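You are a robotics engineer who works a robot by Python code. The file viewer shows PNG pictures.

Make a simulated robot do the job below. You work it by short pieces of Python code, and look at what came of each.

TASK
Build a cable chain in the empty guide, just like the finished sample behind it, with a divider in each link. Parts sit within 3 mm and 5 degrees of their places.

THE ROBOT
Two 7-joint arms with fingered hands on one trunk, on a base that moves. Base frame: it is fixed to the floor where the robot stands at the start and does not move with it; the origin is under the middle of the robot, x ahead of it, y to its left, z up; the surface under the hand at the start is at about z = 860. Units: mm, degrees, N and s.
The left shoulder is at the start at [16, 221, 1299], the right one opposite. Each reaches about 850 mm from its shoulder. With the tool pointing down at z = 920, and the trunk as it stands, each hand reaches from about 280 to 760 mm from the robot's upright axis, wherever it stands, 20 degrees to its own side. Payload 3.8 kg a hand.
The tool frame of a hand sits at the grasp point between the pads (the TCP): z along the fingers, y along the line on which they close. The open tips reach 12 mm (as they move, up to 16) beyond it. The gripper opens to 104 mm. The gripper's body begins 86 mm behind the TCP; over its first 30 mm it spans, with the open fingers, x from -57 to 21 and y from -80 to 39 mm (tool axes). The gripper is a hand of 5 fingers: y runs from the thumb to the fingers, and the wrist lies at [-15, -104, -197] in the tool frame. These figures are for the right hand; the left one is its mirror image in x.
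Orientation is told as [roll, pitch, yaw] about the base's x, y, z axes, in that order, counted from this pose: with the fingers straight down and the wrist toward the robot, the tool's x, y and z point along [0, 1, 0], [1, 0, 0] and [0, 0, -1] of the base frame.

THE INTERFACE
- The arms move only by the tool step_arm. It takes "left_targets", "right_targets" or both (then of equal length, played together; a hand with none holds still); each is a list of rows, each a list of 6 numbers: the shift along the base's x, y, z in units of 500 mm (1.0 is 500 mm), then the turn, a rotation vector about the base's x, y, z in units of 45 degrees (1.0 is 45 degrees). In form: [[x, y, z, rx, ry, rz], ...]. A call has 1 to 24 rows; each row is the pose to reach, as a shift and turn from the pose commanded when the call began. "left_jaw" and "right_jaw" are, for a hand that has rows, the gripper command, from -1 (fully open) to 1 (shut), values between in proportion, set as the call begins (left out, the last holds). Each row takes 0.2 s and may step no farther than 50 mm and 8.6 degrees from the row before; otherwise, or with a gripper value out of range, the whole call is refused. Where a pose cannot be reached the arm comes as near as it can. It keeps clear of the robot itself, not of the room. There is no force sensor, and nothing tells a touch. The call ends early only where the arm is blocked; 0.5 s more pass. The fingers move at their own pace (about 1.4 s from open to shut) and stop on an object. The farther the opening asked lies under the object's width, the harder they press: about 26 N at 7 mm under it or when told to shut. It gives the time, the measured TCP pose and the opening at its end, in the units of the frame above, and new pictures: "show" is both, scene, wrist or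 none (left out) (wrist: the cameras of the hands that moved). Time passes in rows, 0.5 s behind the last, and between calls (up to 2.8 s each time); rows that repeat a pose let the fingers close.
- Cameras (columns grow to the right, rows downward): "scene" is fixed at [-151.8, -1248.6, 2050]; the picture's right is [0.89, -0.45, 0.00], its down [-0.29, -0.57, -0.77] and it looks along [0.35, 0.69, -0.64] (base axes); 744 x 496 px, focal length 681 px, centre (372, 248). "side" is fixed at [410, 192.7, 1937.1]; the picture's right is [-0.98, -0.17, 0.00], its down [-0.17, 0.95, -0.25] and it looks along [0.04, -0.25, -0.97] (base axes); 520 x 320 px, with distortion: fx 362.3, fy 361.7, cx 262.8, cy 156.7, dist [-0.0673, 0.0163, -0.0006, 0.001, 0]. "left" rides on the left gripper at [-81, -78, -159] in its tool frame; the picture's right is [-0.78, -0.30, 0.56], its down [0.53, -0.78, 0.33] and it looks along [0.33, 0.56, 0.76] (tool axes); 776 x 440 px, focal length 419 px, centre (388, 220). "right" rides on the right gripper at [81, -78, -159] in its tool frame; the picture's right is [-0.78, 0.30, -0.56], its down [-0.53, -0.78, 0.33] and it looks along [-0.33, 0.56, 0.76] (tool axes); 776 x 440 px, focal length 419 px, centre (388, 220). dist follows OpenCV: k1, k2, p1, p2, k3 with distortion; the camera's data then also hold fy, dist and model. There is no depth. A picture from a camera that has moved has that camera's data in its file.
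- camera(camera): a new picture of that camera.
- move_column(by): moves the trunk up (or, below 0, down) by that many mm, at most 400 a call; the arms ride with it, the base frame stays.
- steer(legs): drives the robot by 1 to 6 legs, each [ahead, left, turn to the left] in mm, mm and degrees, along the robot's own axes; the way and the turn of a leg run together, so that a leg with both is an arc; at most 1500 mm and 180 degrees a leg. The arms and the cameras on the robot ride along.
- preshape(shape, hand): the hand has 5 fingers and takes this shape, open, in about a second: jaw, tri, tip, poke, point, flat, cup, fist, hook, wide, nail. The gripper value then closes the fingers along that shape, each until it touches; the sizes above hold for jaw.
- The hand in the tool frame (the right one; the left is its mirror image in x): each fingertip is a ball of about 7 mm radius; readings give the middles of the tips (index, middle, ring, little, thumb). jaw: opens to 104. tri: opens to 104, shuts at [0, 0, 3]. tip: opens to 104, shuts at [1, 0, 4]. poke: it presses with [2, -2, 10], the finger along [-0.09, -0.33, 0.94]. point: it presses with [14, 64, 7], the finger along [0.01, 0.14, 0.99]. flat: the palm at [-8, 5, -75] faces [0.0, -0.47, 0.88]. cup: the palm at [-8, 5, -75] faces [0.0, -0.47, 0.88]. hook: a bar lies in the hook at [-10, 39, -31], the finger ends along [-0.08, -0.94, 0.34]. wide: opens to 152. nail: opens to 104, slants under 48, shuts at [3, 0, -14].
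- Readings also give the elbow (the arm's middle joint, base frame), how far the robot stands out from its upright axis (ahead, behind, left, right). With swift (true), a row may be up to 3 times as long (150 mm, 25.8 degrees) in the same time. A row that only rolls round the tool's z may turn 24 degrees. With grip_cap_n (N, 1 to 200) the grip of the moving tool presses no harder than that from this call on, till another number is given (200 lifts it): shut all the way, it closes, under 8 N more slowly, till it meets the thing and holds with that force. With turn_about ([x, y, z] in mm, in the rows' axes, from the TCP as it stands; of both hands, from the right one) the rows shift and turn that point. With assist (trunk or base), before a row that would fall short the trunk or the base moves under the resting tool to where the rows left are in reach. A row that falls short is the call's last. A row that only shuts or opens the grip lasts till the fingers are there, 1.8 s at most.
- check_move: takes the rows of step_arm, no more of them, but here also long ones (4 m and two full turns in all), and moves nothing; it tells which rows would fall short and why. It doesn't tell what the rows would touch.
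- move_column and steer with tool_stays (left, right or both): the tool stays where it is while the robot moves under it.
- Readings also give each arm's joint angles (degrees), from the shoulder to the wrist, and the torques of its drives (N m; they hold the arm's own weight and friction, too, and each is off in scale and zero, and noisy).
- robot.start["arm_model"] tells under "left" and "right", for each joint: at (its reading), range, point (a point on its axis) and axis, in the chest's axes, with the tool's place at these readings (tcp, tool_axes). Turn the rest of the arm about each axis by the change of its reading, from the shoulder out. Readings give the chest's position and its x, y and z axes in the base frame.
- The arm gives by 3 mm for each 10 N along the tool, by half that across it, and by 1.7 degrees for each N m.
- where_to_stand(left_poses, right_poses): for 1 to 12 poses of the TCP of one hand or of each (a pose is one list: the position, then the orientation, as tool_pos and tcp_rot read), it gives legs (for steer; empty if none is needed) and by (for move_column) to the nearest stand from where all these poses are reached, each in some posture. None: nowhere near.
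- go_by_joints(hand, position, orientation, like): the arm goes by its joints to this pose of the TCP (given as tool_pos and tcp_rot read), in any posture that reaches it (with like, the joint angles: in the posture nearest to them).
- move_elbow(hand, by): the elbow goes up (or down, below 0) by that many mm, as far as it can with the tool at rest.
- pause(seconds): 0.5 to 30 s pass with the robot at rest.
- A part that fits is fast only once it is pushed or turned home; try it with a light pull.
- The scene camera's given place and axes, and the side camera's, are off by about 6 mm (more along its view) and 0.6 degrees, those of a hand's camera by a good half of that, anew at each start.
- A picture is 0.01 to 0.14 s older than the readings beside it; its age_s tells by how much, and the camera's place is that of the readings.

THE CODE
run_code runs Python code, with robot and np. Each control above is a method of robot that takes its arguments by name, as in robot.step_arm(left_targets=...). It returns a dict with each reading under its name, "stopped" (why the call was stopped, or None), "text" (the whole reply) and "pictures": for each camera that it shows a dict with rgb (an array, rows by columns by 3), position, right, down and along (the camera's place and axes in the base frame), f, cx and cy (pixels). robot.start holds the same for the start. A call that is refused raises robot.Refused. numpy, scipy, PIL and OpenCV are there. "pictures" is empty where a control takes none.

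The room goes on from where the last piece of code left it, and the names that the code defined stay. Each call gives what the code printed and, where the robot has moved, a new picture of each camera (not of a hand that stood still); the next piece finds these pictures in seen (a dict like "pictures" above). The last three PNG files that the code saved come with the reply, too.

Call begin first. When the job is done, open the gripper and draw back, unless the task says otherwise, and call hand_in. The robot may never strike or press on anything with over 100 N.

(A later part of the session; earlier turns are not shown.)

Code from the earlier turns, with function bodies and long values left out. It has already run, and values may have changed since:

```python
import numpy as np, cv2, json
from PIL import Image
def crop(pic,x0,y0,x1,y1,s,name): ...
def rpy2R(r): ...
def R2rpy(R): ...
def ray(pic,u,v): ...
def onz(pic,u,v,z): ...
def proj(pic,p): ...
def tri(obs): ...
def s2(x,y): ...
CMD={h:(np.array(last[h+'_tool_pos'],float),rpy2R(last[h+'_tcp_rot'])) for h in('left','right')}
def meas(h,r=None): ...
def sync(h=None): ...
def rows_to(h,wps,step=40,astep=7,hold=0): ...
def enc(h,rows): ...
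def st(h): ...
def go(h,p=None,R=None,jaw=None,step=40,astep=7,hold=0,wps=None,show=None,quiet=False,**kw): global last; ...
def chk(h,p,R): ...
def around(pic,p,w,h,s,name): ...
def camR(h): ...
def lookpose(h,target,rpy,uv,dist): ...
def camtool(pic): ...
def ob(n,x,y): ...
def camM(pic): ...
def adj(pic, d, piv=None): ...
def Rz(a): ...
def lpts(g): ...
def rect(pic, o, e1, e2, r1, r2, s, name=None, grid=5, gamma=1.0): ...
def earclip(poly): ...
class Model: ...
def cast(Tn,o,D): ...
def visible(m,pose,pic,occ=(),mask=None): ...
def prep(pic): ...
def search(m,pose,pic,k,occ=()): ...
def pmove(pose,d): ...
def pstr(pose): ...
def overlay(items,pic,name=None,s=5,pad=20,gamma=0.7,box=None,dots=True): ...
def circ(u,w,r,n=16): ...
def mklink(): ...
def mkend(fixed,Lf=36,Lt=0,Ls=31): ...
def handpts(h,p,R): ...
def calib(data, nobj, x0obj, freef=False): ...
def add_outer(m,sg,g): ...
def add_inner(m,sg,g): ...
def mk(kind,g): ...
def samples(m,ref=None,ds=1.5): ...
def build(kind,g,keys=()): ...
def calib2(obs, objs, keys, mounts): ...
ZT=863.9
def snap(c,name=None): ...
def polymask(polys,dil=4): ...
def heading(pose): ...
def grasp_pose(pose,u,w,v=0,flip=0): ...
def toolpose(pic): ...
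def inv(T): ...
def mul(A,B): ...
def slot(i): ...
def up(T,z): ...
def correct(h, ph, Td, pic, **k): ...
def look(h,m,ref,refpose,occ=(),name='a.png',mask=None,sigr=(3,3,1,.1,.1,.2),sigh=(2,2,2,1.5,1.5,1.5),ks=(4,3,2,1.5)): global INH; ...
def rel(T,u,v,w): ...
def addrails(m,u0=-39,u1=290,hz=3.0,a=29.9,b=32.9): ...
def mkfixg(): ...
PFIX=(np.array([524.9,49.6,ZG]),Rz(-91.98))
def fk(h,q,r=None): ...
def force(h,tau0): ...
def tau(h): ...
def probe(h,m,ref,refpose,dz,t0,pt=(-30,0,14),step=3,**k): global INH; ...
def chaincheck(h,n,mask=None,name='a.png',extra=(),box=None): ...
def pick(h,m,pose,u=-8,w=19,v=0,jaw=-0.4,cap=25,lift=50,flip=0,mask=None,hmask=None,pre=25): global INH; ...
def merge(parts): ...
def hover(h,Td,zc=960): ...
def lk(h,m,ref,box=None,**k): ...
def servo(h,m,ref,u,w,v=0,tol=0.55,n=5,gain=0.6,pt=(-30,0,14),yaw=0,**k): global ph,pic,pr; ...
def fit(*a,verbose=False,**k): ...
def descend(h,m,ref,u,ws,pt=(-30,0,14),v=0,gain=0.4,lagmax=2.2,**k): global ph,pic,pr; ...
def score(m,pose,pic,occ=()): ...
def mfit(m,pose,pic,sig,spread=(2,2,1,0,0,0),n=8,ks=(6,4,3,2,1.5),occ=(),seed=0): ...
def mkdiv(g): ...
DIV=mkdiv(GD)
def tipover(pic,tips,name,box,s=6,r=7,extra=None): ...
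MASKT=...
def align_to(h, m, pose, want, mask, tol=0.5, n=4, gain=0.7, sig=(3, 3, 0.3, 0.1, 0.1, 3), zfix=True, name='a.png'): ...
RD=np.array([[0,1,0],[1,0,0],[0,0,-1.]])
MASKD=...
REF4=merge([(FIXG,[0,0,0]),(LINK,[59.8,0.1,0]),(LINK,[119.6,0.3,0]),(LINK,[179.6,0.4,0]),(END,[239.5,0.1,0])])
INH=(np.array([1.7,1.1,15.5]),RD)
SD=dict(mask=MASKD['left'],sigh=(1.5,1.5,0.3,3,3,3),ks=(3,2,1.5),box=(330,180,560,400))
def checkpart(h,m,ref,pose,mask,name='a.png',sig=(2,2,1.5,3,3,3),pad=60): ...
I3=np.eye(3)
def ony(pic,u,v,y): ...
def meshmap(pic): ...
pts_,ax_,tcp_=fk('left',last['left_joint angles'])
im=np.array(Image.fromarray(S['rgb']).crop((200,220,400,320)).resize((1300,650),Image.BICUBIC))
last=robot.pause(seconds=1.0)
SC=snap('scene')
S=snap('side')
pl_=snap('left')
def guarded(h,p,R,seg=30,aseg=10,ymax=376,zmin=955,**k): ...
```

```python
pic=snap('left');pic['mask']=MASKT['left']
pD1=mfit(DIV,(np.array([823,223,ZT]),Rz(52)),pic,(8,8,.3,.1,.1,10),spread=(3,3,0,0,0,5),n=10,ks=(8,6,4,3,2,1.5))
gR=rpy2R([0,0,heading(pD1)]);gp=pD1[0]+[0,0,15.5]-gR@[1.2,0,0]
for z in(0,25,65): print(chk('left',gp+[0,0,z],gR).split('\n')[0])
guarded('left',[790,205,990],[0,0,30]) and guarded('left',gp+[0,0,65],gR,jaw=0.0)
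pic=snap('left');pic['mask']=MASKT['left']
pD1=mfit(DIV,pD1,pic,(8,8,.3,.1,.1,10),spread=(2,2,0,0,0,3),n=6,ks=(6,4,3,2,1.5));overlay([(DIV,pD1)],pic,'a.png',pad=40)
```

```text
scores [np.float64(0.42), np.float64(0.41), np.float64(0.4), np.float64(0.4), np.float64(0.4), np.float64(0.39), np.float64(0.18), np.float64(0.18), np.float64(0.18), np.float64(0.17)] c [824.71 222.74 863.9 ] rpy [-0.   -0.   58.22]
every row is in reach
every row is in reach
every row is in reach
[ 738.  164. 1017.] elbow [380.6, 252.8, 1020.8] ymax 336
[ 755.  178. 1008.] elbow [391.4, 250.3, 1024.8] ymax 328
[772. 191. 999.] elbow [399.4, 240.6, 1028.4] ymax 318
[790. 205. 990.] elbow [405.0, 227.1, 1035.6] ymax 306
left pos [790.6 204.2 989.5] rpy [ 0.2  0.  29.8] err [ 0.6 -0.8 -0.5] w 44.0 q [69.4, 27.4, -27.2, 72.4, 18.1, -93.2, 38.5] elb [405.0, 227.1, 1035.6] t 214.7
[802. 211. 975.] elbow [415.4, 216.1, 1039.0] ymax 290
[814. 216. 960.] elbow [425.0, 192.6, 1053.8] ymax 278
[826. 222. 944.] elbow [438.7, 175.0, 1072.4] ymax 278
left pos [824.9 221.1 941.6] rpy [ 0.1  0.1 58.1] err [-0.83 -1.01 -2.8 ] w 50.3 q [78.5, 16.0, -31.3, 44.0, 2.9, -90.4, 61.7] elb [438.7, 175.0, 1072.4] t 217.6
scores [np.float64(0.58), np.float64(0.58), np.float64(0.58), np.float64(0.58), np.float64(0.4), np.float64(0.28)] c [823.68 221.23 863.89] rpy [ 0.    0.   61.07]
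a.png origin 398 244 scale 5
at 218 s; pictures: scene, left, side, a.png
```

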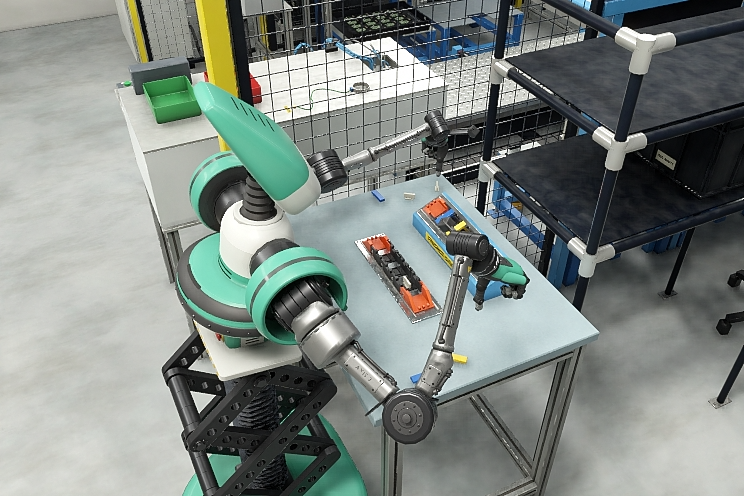

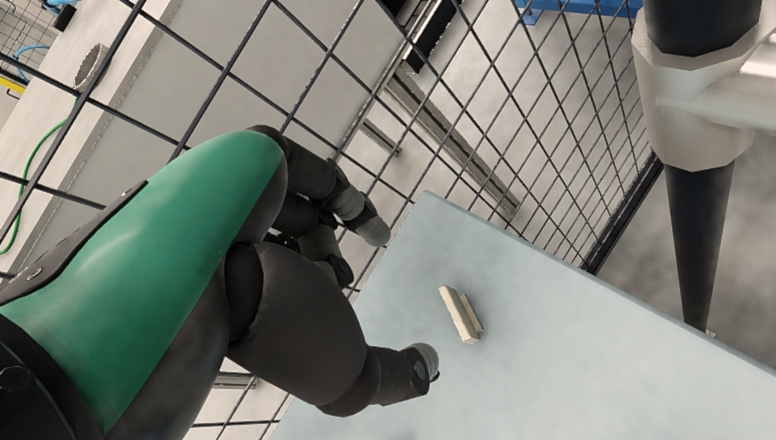

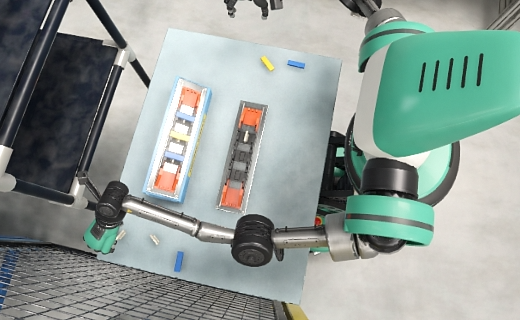

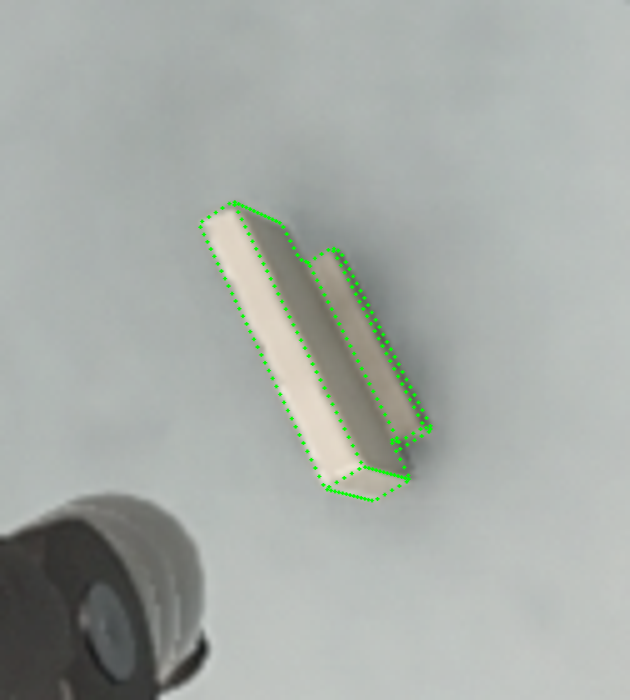

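```python
def div_approach(pD):
    gR=rpy2R([0,0,heading(pD)]);gp=pD[0]+[0,0,15.5]-gR@[1.2,0,0]
    if not go('left',gp+[0,0,23],gR,step=12,astep=4): return None
    p,pic=align_to('left',DIV,pD,(np.array([1.2,-0.2,15.5+22]),RD),MASKT['left'],name=None)
    if np.linalg.norm(p[0]-pD[0])>4: print('moved?');overlay([(DIV,p)],pic,'a.png',pad=40);return None
    if not go('left',CMD['left'][0]+[0,0,-21.5],step=8): return None
    go('left',jaw=0.17,hold=2,quiet=True)
    p,pic=align_to('left',DIV,p,(np.array([1.2,-0.2,15.5]),RD),MASKT['left'],name=None)
    tipover(pic,[[1.3,28,4.0],[1.3,-29,2.8]],'a.png',(330,200,470,390),extra=[(DIV,p)]);return p
p=div_approach(pD1)
```

```text
left pos [824.9 220.5 901.6] rpy [ 0.1  0.1 61. ] err [ 0.17 -0.15 -0.79] w 50.3 q [76.1, 14.6, -31.6, 40.6, 1.0, -87.4, 66.4] elb [434.1, 166.3, 1056.8] t 218.8
part c [823.54 221.07 863.88] rpy [ 0.    0.   60.75] score 0.39 e(tool) [-0.35  1.    0.75] [ 0.14 -0.16 -0.34]
part c [823.26 221.73 863.88] rpy [ 0.    0.   60.97] score 0.45 e(tool) [-0.52 -0.24  0.01] [ 0.12 -0.22  0.38]
left pos [824.5 221.1 880.3] rpy [ 0.2  0.2 60.6] err [-0.78 -0.04  0.01] w 50.3 q [74.7, 14.1, -31.6, 39.1, 0.7, -84.7, 67.0] elb [433.7, 164.1, 1049.3] t 220.4
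part c [823.74 221.81 863.88] rpy [ 0.    0.   60.95] score 0.30 e(tool) [0.69 1.   1.76] [ 0.08 -0.14  0.31]
part c [822.87 222.49 863.88] rpy [ 0.    0.   60.88] score 0.25 e(tool) [ 0.71  0.95 -0.19] [-0.03 -0.25 -0.23]
part c [823.3  221.   863.87] rpy [ 0.   0.  61.5] score 0.31 e(tool) [-0.63 -0.93 -0.82] [ 0.07 -0.12  0.33]
part c [823.51 221.23 863.87] rpy [ 0.    0.   60.96] score 0.30 e(tool) [-0.5  -0.31 -0.3 ] [ 0.06 -0.14 -0.22]
a.png origin 330 200 scale 5.785714285714286
at 223 s; pictures: scene, left, side, a.png
```

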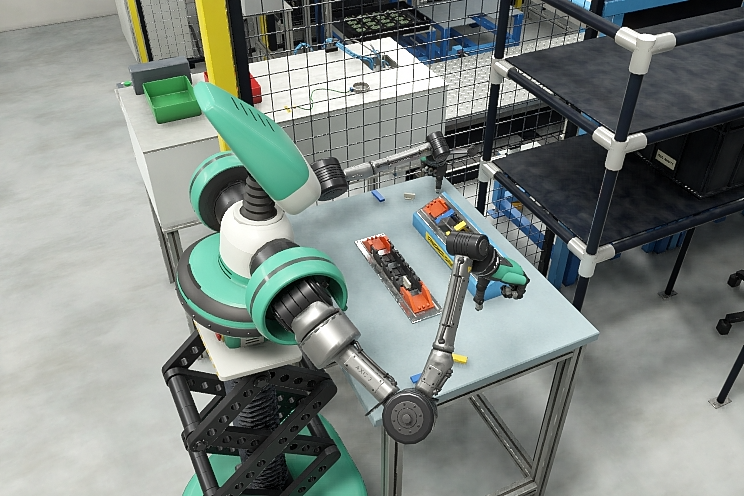

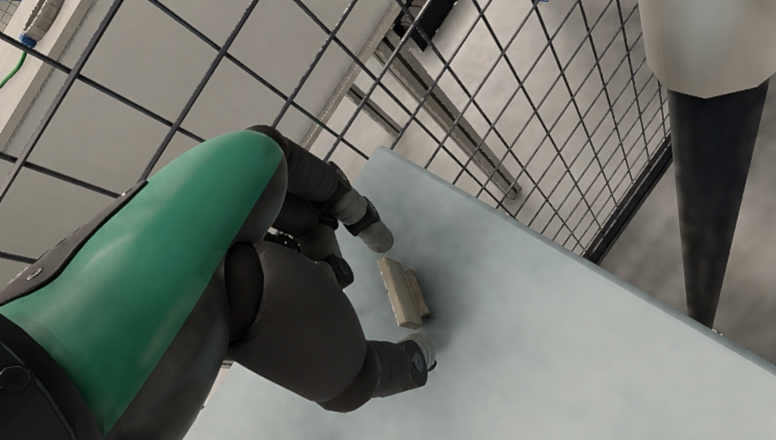

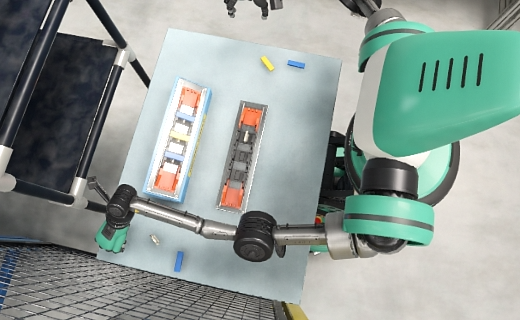

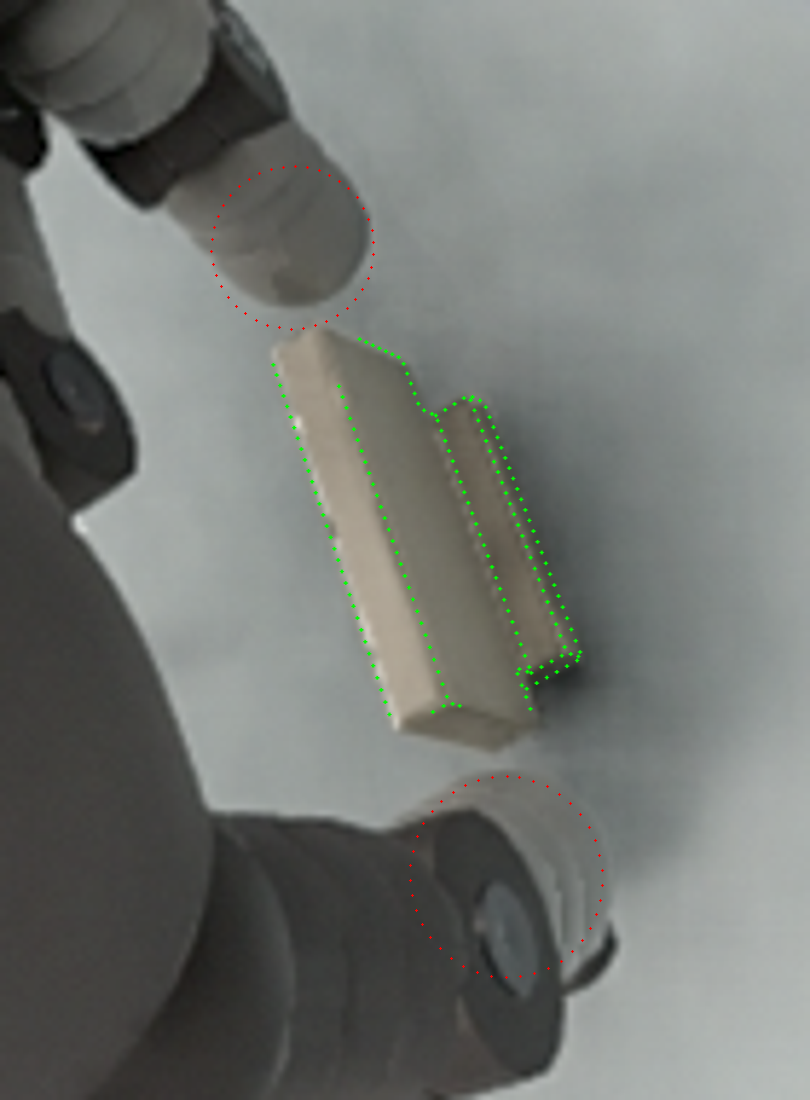

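```python
def div_close(lift=32):
    global INH
    go('left',jaw=1,hold=3,grip_cap_n=7);print(last['left_fingertips'])
    go('left',CMD['left'][0]+[0,0,lift],step=8)
    pic=snap('left');pic['mask']=MASKD['left']
    ph=mfit(DIV,mul(toolpose(pic),(np.array([1.2,0.5,15.5]),RD)),pic,(2,2,0.3,5,5,5),spread=(1,1,0,2,2,2),ks=(4,3,2,1.5))
    INH=mul(inv(toolpose(pic)),ph);print(pstr(INH));overlay([(DIV,ph)],pic,'a.png',s=8,pad=40)
    return 27<last['left_gripper_width']<36
if div_close():
    go('left',CMD['left'][0]+[0,0,60],step=20)
    last=robot.steer(legs=[[-105,0,0]]);print(last['stopped'],last['robot x, y, heading'],last['stands out'])
    last=robot.pause(seconds=1.0);sync();print(st('left'))
```

```text
left pos [825.2 221.6 879.9] rpy [ 0.2  0.1 61.2] err [ 0.04 -0.43  0.21] w 33.4 q [75.1, 13.9, -31.6, 38.3, 0.5, -84.5, 67.4] elb [432.5, 159.4, 1052.0] t 224.7
[[-0.3, 21.5, 3.0], [9.3, -3.6, -55.3], [25.3, -6.6, -62.3], [35.5, -7.9, -67.9], [0.1, -21.9, 2.0]]
left pos [824.9 222.4 912.2] rpy [ 0.1  0.1 61.2] err [-0.26  0.37  0.51] w 33.4 q [77.0, 14.5, -30.9, 40.6, 0.7, -88.2, 65.6] elb [437.2, 166.8, 1059.7] t 226.1
scores [np.float64(0.63), np.float64(0.63), np.float64(0.62), np.float64(0.62), np.float64(0.62), np.float64(0.62), np.float64(0.6), np.float64(0.2)] c [825.43 222.56 898.  ] rpy [-2.49  0.97 60.69]
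c [ 0.61  0.14 15.51] rpy [177.44  -0.77  90.48]
a.png origin 336 218 scale 8
left pos [826.5 221.1 971.5] rpy [ 0.1  0.1 61.2] err [ 1.34 -0.93 -0.19] w 33.4 q [82.7, 14.0, -30.2, 40.0, 0.6, -92.7, 62.3] elb [443.6, 160.3, 1087.5] t 227.0
None [6.8, -117.4, 0.0] [757.0, 350.0, 387.0, 550.0]
left pos [723.4 220.5 970.8] rpy [ 0.   0.1 61. ] err [0. 0. 0.] w 32.1 q [82.7, 14.0, -30.2, 40.0, 0.6, -92.7, 62.3] elb [339.5, 166.7, 1089.2] t 229.8
at 230 s; pictures: scene, right, left, side, a.png
```

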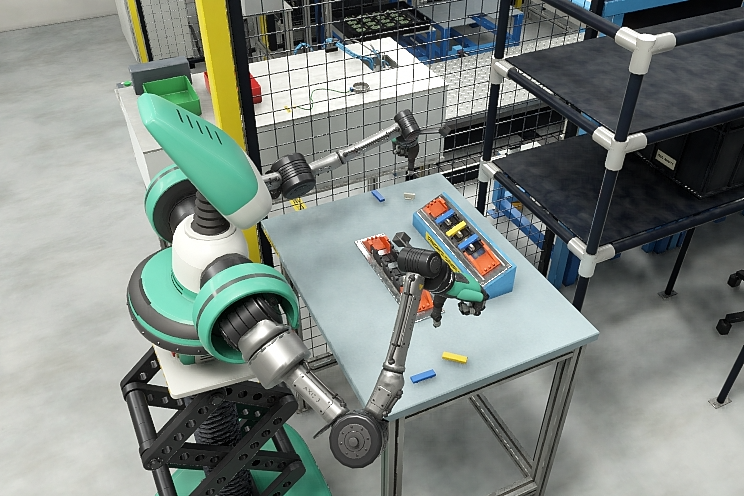

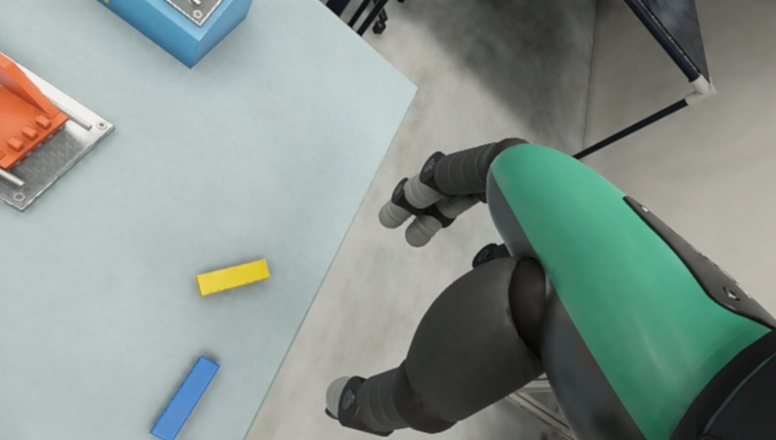

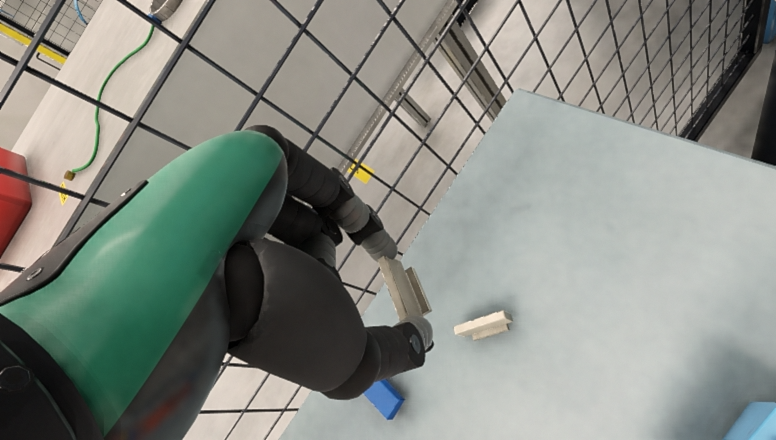

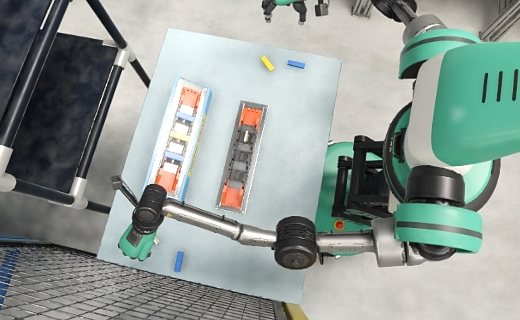

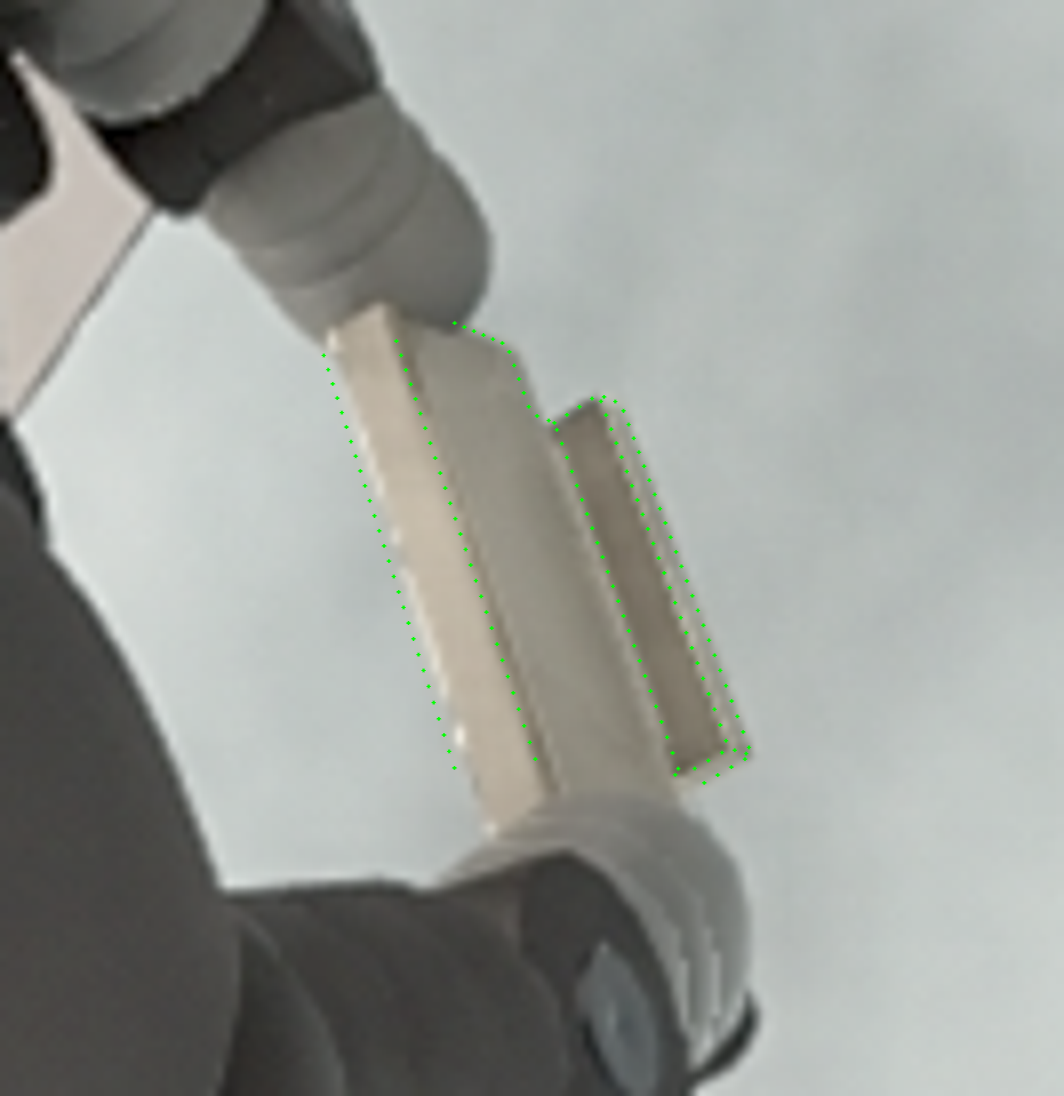

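```python
guarded('left',[600,150,985],[0,0,15],seg=45,aseg=15)
last=robot.move_column(by=140,tool_stays='both');print(last['stopped'],last['chest position'])
last=robot.pause(seconds=0.5);print(st('left'));print(st('right'))
```

```text
[693. 203. 974.] elbow [317.3, 198.8, 1039.6] ymax 267
[662. 185. 978.] elbow [299.1, 220.1, 1014.7] ymax 292
[631. 168. 981.] elbow [279.4, 236.9, 994.8] ymax 310
[600. 150. 985.] elbow [257.9, 248.1, 981.9] ymax 324
left pos [599.8 149.5 985. ] rpy [ 0.4  0.3 14.9] err [-0.2 -0.5  0. ] w 33.2 q [53.9, 31.7, -20.3, 101.4, 24.7, -101.9, 33.8] elb [257.9, 248.1, 981.9] t 234.2
None [-15.5, -114.8, 1289.1]
left pos [600.2 148.5 984.5] rpy [ 0.  -0.1 15. ] err [ 0.2 -1.5 -0.5] w 31.9 q [37.1, 30.6, -26.3, 89.4, 19.4, -79.6, 36.7] elb [196.5, 244.5, 1091.9] t 237.4
right pos [ 457.9 -431.3 1058.1] rpy [ 0.3 -0.1  0. ] err [ 0.2 -0.6  0. ] w 73.2 q [10.1, 53.3, 0.1, 123.0, 45.5, -83.3, 26.1] elb [77.3, -569.1, 1119.1] t 237.4
at 237 s; pictures: scene, left, side
```

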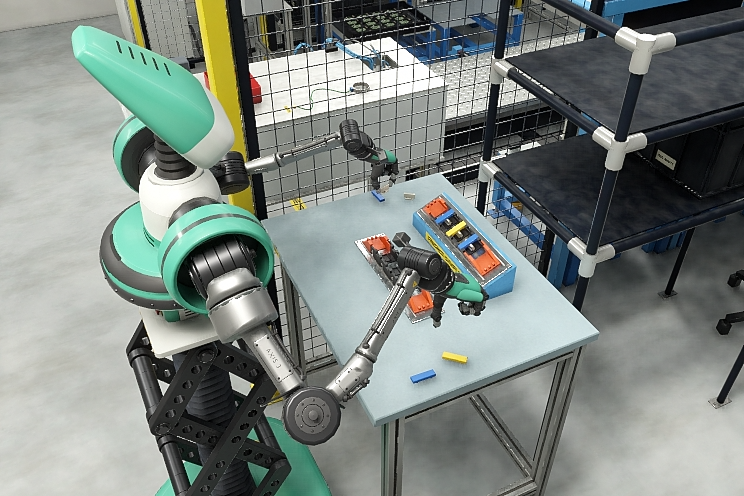

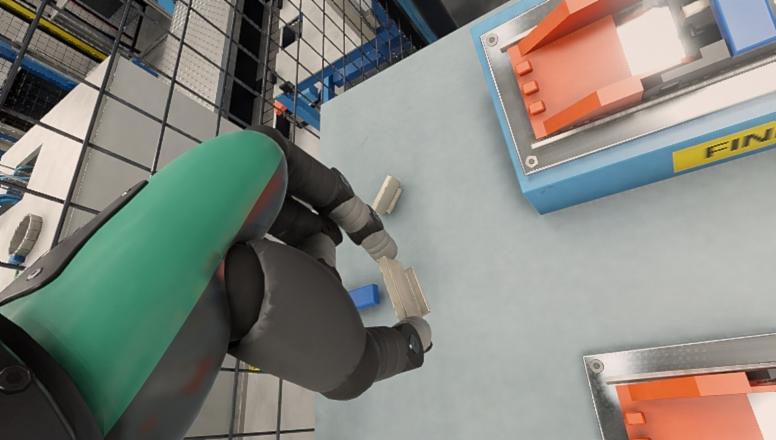

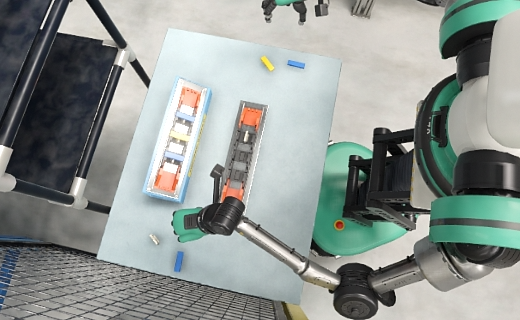

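```python
REF5=merge([(REF4,[0,0,0]),(DIV,[179.65,0.6,3])])
INH=(np.array([0.7,0.2,15.5]),RD)
go('left',wps=[(np.array([530,90,970.]),rpy2R([0,0,-10])),(np.array([520,0,960.]),rpy2R([0,0,-70]))],step=30,astep=6)
hover('left',rel(PFIX,119.6,0.3,38),zc=950)
SD['sigh']=(1.5,1.5,0.3,1.5,1.5,2)
pic,ph,pr=lk('left',DIV,REF5,**SD)
print(servo('left',DIV,REF5,119.6,22,v=0.3,pt=(0,0,0),tol=0.8,n=2,**SD))
print(servo('left',DIV,REF5,119.6,9,v=0.3,pt=(0,0,0),tol=0.6,n=4,**SD))
```

```text
left pos [519.4  -2.2 959.2] rpy [  0.3   0.1 -70.1] err [-0.6 -2.2 -0.8] w 32.9 q [39.9, 30.9, -35.7, 87.2, 68.9, -75.1, -41.1] elb [204.9, 242.9, 1096.1] t 240.9
left pos [519.7 -70.5 923.4] rpy [  0.1   0.1 -92. ] err [-0.67 -0.79 -0.3 ] w 32.9 q [47.3, 18.0, -42.7, 68.8, 73.2, -79.2, -63.6] elb [240.2, 180.9, 1104.2] t 242.6
rel c [122.12  -0.21  37.4 ] rpy [-0.2   0.17 -0.23] | inhand c [ 0.43  0.27 15.49] rpy [179.69  -0.03  90.49]
a.png origin 330 180 scale 5
rel c [120.2   -0.28  22.25] rpy [-0.83  0.04 -0.04] | inhand c [ 0.22  0.25 15.48] rpy [179.04   0.11  90.39]
a.png origin 330 180 scale 5
True
rel c [119.24   0.73   7.71] rpy [-0.23 -0.41 -0.25] | inhand c [ 0.11  0.33 15.48] rpy [178.73   0.1   90.53]
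a.png origin 330 180 scale 5
rel c [119.83   0.54   8.72] rpy [ 0.01  0.06 -0.44] | inhand c [ 0.08  0.25 15.48] rpy [178.66   0.09  90.72]
a.png origin 330 180 scale 5
True
at 245 s; pictures: scene, left, side, a.png
```

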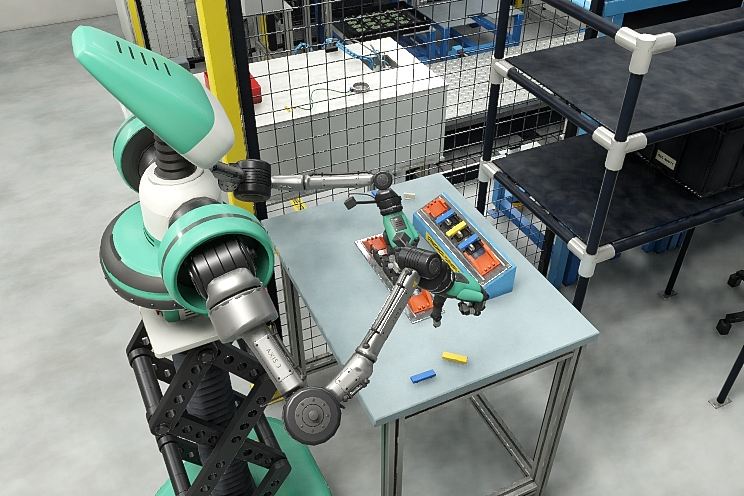

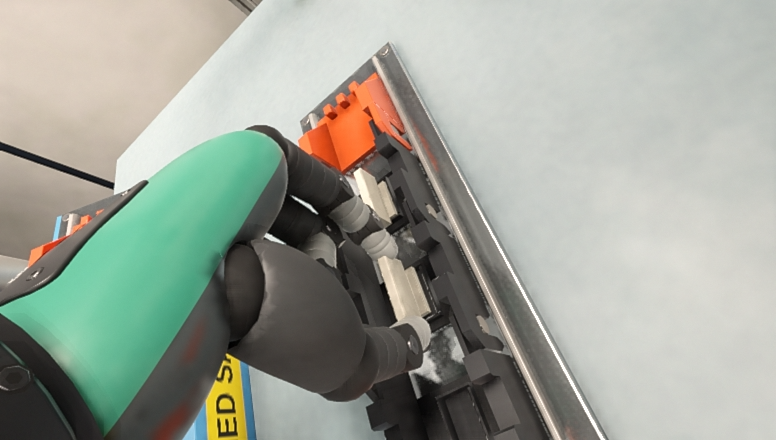

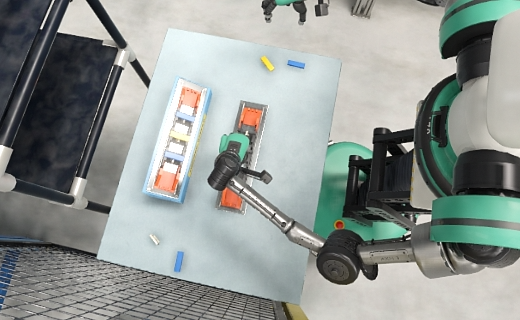

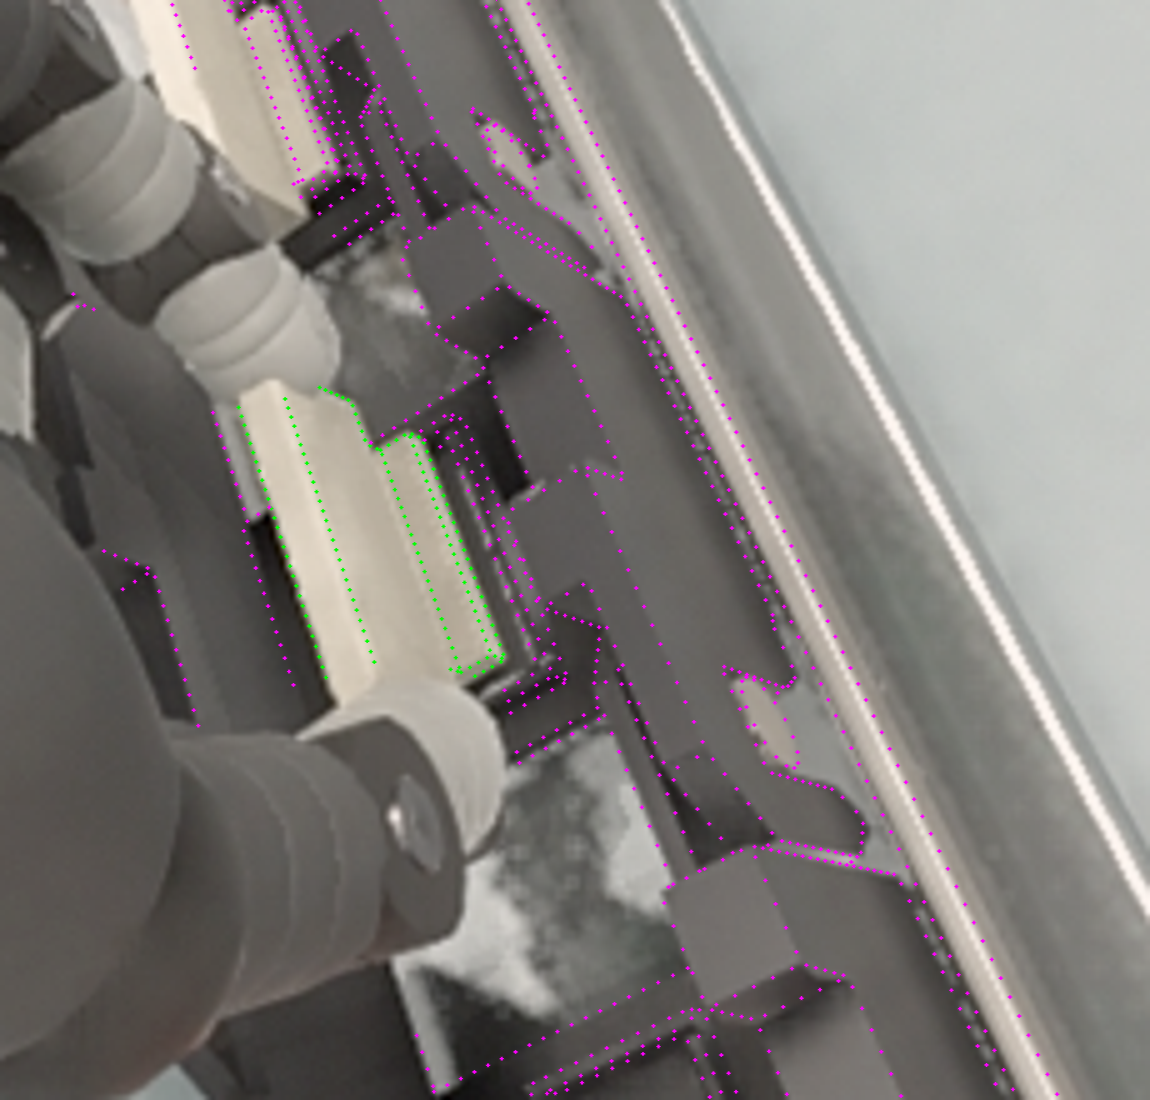

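```python
pic,ph,pr=lk('left',DIV,REF5,**SD)
t0=tau('left')
for dz in(-3,-2,-2.5):
    go('left',CMD['left'][0]+[0,0,dz],step=2,quiet=True)
    pic,ph,pr=lk('left',DIV,REF5,**SD);print(CMD['left'][0],'F',force('left',t0))
```

```text
rel c [119.82   0.54   8.71] rpy [-0.02  0.05 -0.47] | inhand c [ 0.08  0.24 15.48] rpy [178.63   0.09  90.75]
a.png origin 330 180 scale 5
rel c [120.38   0.33   6.37] rpy [-0.08 -0.13 -0.42] | inhand c [ 0.12  0.25 15.48] rpy [178.63   0.19  90.67]
a.png origin 330 180 scale 5
[520.55 -67.49 893.32] F [-0.88  0.12 -0.23]
rel c [120.14   0.26   4.76] rpy [ 0.27  0.   -0.35] | inhand c [ 0.26  0.36 15.49] rpy [179.     0.25  90.67]
a.png origin 330 180 scale 5
[520.55 -67.49 891.32] F [ 0.18 -1.51 -1.38]
rel c [120.29   0.08   2.67] rpy [ 0.19 -0.15 -0.51] | inhand c [ 0.25  0.43 15.49] rpy [178.97   0.32  90.81]
a.png origin 330 180 scale 5
[520.55 -67.49 888.82] F [-1.33 -0.16 -0.34]
at 248 s; pictures: scene, left, side, a.png
```

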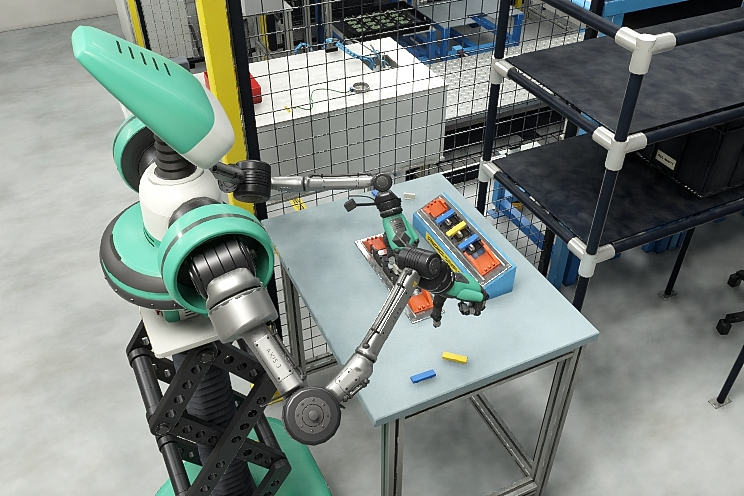

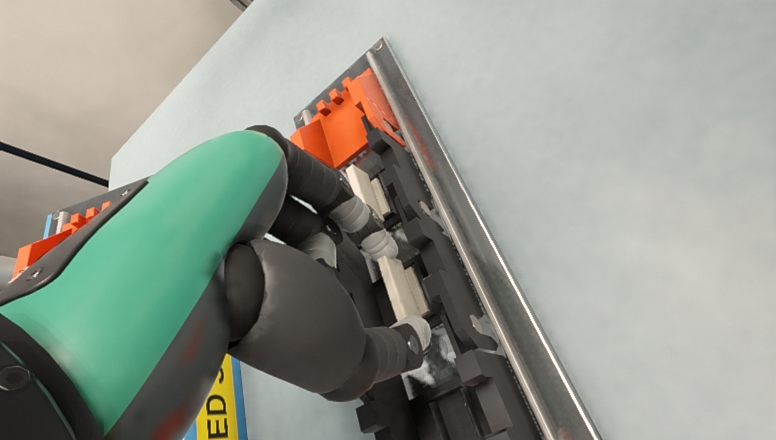

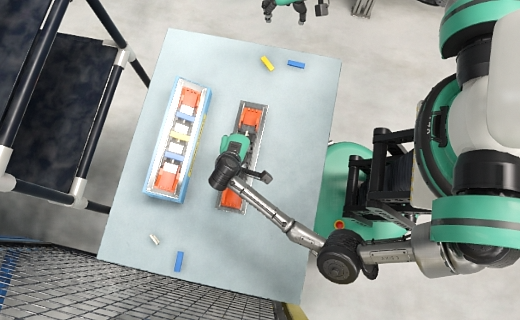

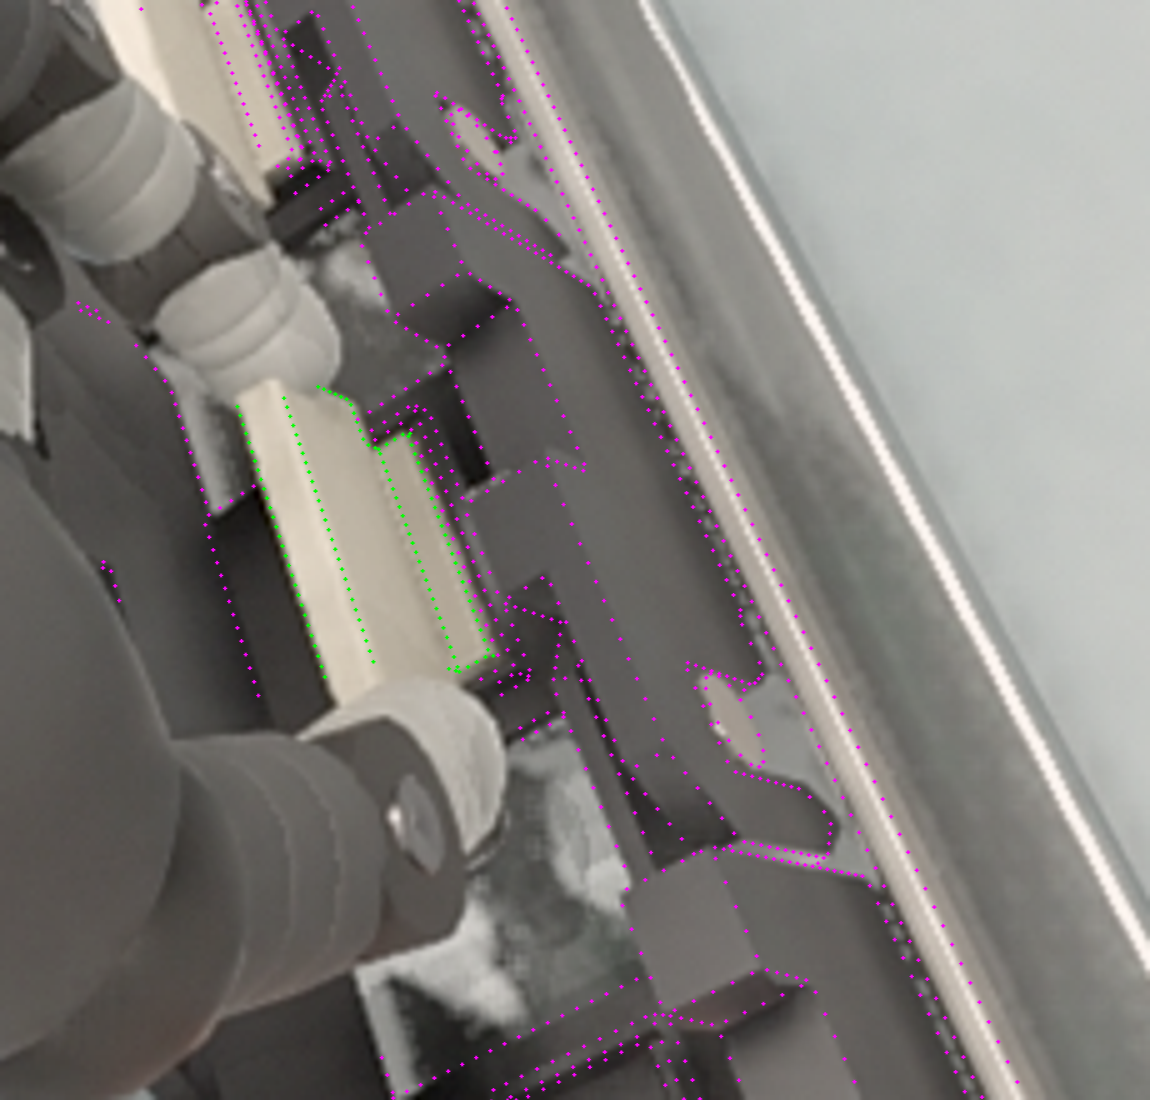

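```python
go('left',CMD['left'][0]+[0,0,-3.5],step=2,quiet=True);print('F',force('left',t0))
go('left',CMD['left'][0]+[0,0,2.7],step=3,quiet=True)
go('left',jaw=0.17,hold=3)
go('left',CMD['left'][0]+[0,0,40],step=8)
d2=checkpart('left',DIV,REF5,(np.array([120,0.2,3]),I3),MASKT['left'],pad=70)
```

```text
F [ 0.61 -1.61 -5.56]
left pos [520.9 -68.7 887.5] rpy [  1.1   0.1 -91.7] err [ 0.35 -1.21 -0.52] w 44.7 q [44.9, 17.2, -43.1, 65.4, 72.1, -75.3, -67.8] elb [234.0, 175.6, 1100.6] t 250.3
left pos [521.3 -69.3 928.3] rpy [  1.3   0.1 -91.8] err [ 0.75 -1.81  0.28] w 44.7 q [46.7, 18.6, -42.1, 70.6, 72.5, -79.1, -63.3] elb [241.5, 180.8, 1106.9] t 251.7
scores [np.float64(0.67), np.float64(0.67), np.float64(0.67), np.float64(0.66), np.float64(0.66)] c [519.31 -69.49 874.62] rpy [ -0.96  -0.58 -92.41]
rel c [119.9   -0.46   3.1 ] rpy [-0.89 -0.55 -0.33]
a.png origin 361 238 scale 7
at 252 s; pictures: scene, left, side, a.png
```

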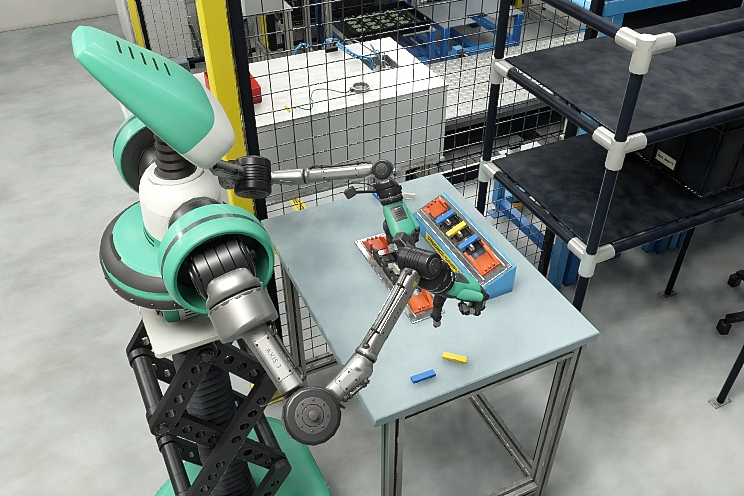

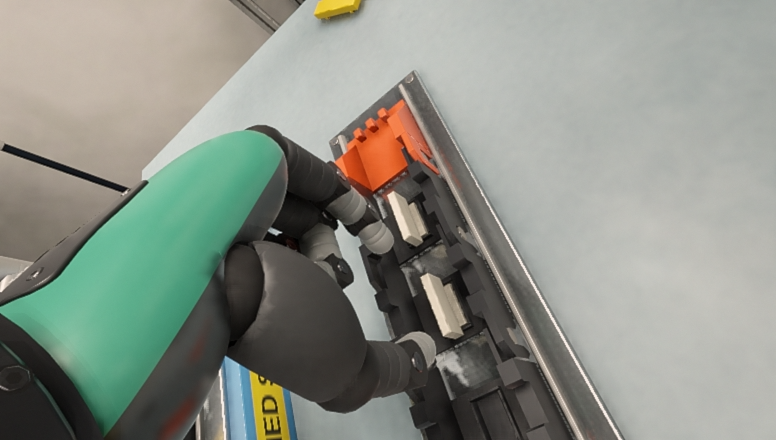

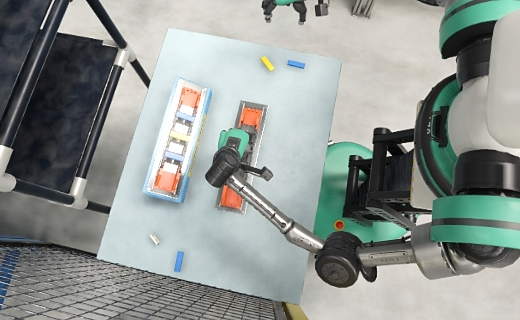

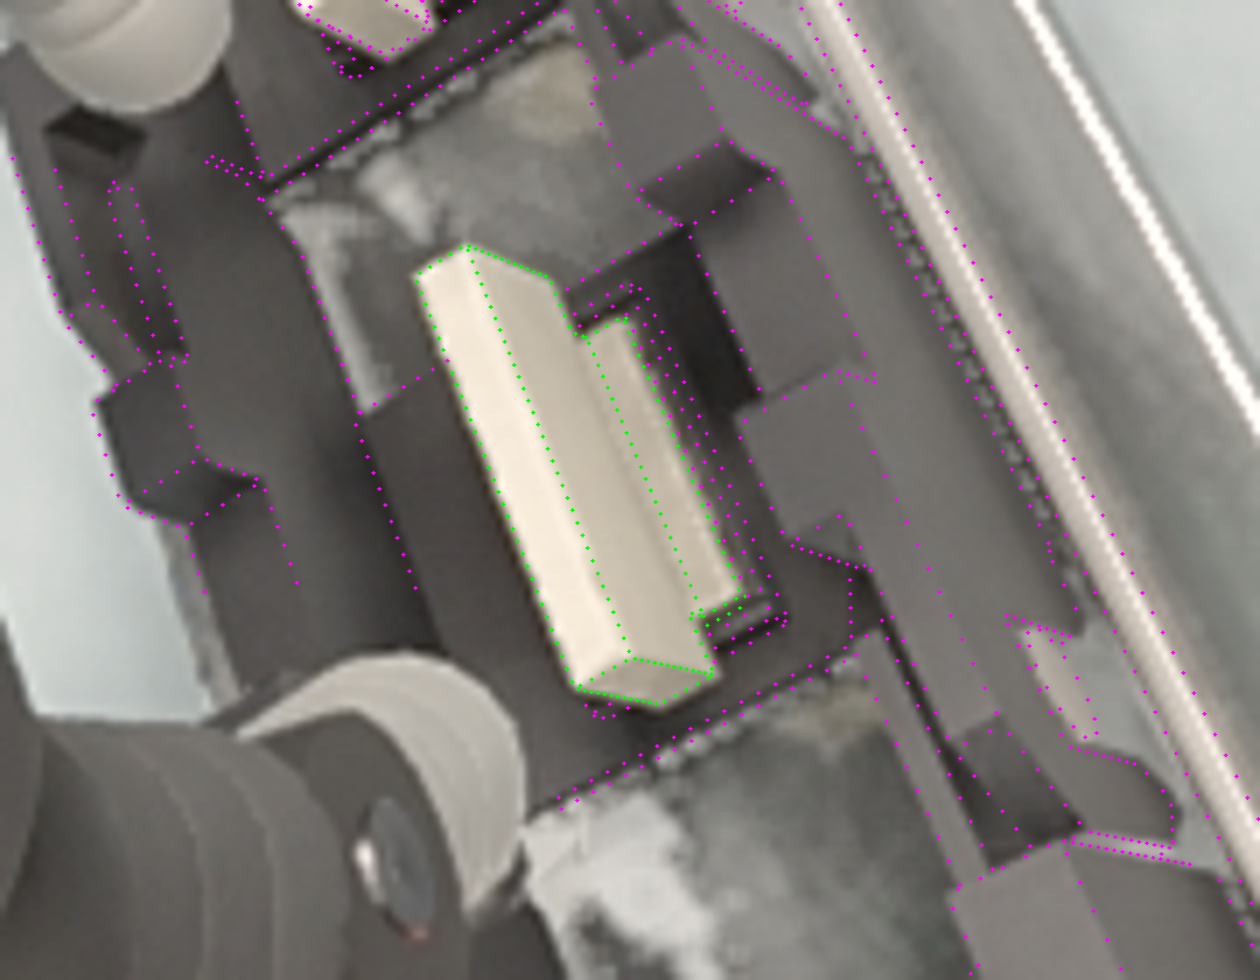

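```python
go('left',wps=[(np.array([520,-40,985.]),rpy2R([0,0,-85])),(np.array([560,110,995.]),rpy2R([0,0,-15])),(np.array([640,150,1000.]),rpy2R([0,0,-5]))])
last=robot.move_column(by=-140,tool_stays='both');print(last['stopped'],last['chest position'],last['stands out'],last['left_elbow'],last['right_elbow'])
last=robot.steer(legs=[[35,0,0]]);print(last['stopped'],last['robot x, y, heading'],last['stands out'])
last=robot.pause(seconds=1.0);sync();print(st('left'))
for z in(879,945): print(chk('left',[724,217,z],[0,0,-38]).split('\n')[0])
```

```text
left pos [ 638.7  146.6 1000.3] rpy [ 0.   0.2 -5.2] err [-1.3 -3.4  0.3] w 44.7 q [46.4, 31.6, -29.4, 76.4, 36.6, -70.2, 12.2] elb [223.3, 247.7, 1125.1] t 255.2
None [19.9, -112.8, 1147.3] [683.0, 350.0, 454.0, 550.0] [275.8, 265.9, 1018.6] [161.0, -585.0, 1029.3]
None [43.8, -112.0, -0.1] [682.0, 365.0, 454.0, 550.0]
left pos [675.3 148.2 999.3] rpy [ 0.1  0.  -5.3] err [0. 0. 0.] w 44.7 q [62.5, 34.9, -24.6, 88.9, 41.1, -90.5, 15.1] elb [309.9, 263.4, 1017.9] t 260.5
every row is in reach
every row is in reach
at 261 s; pictures: scene, right, left, side
```

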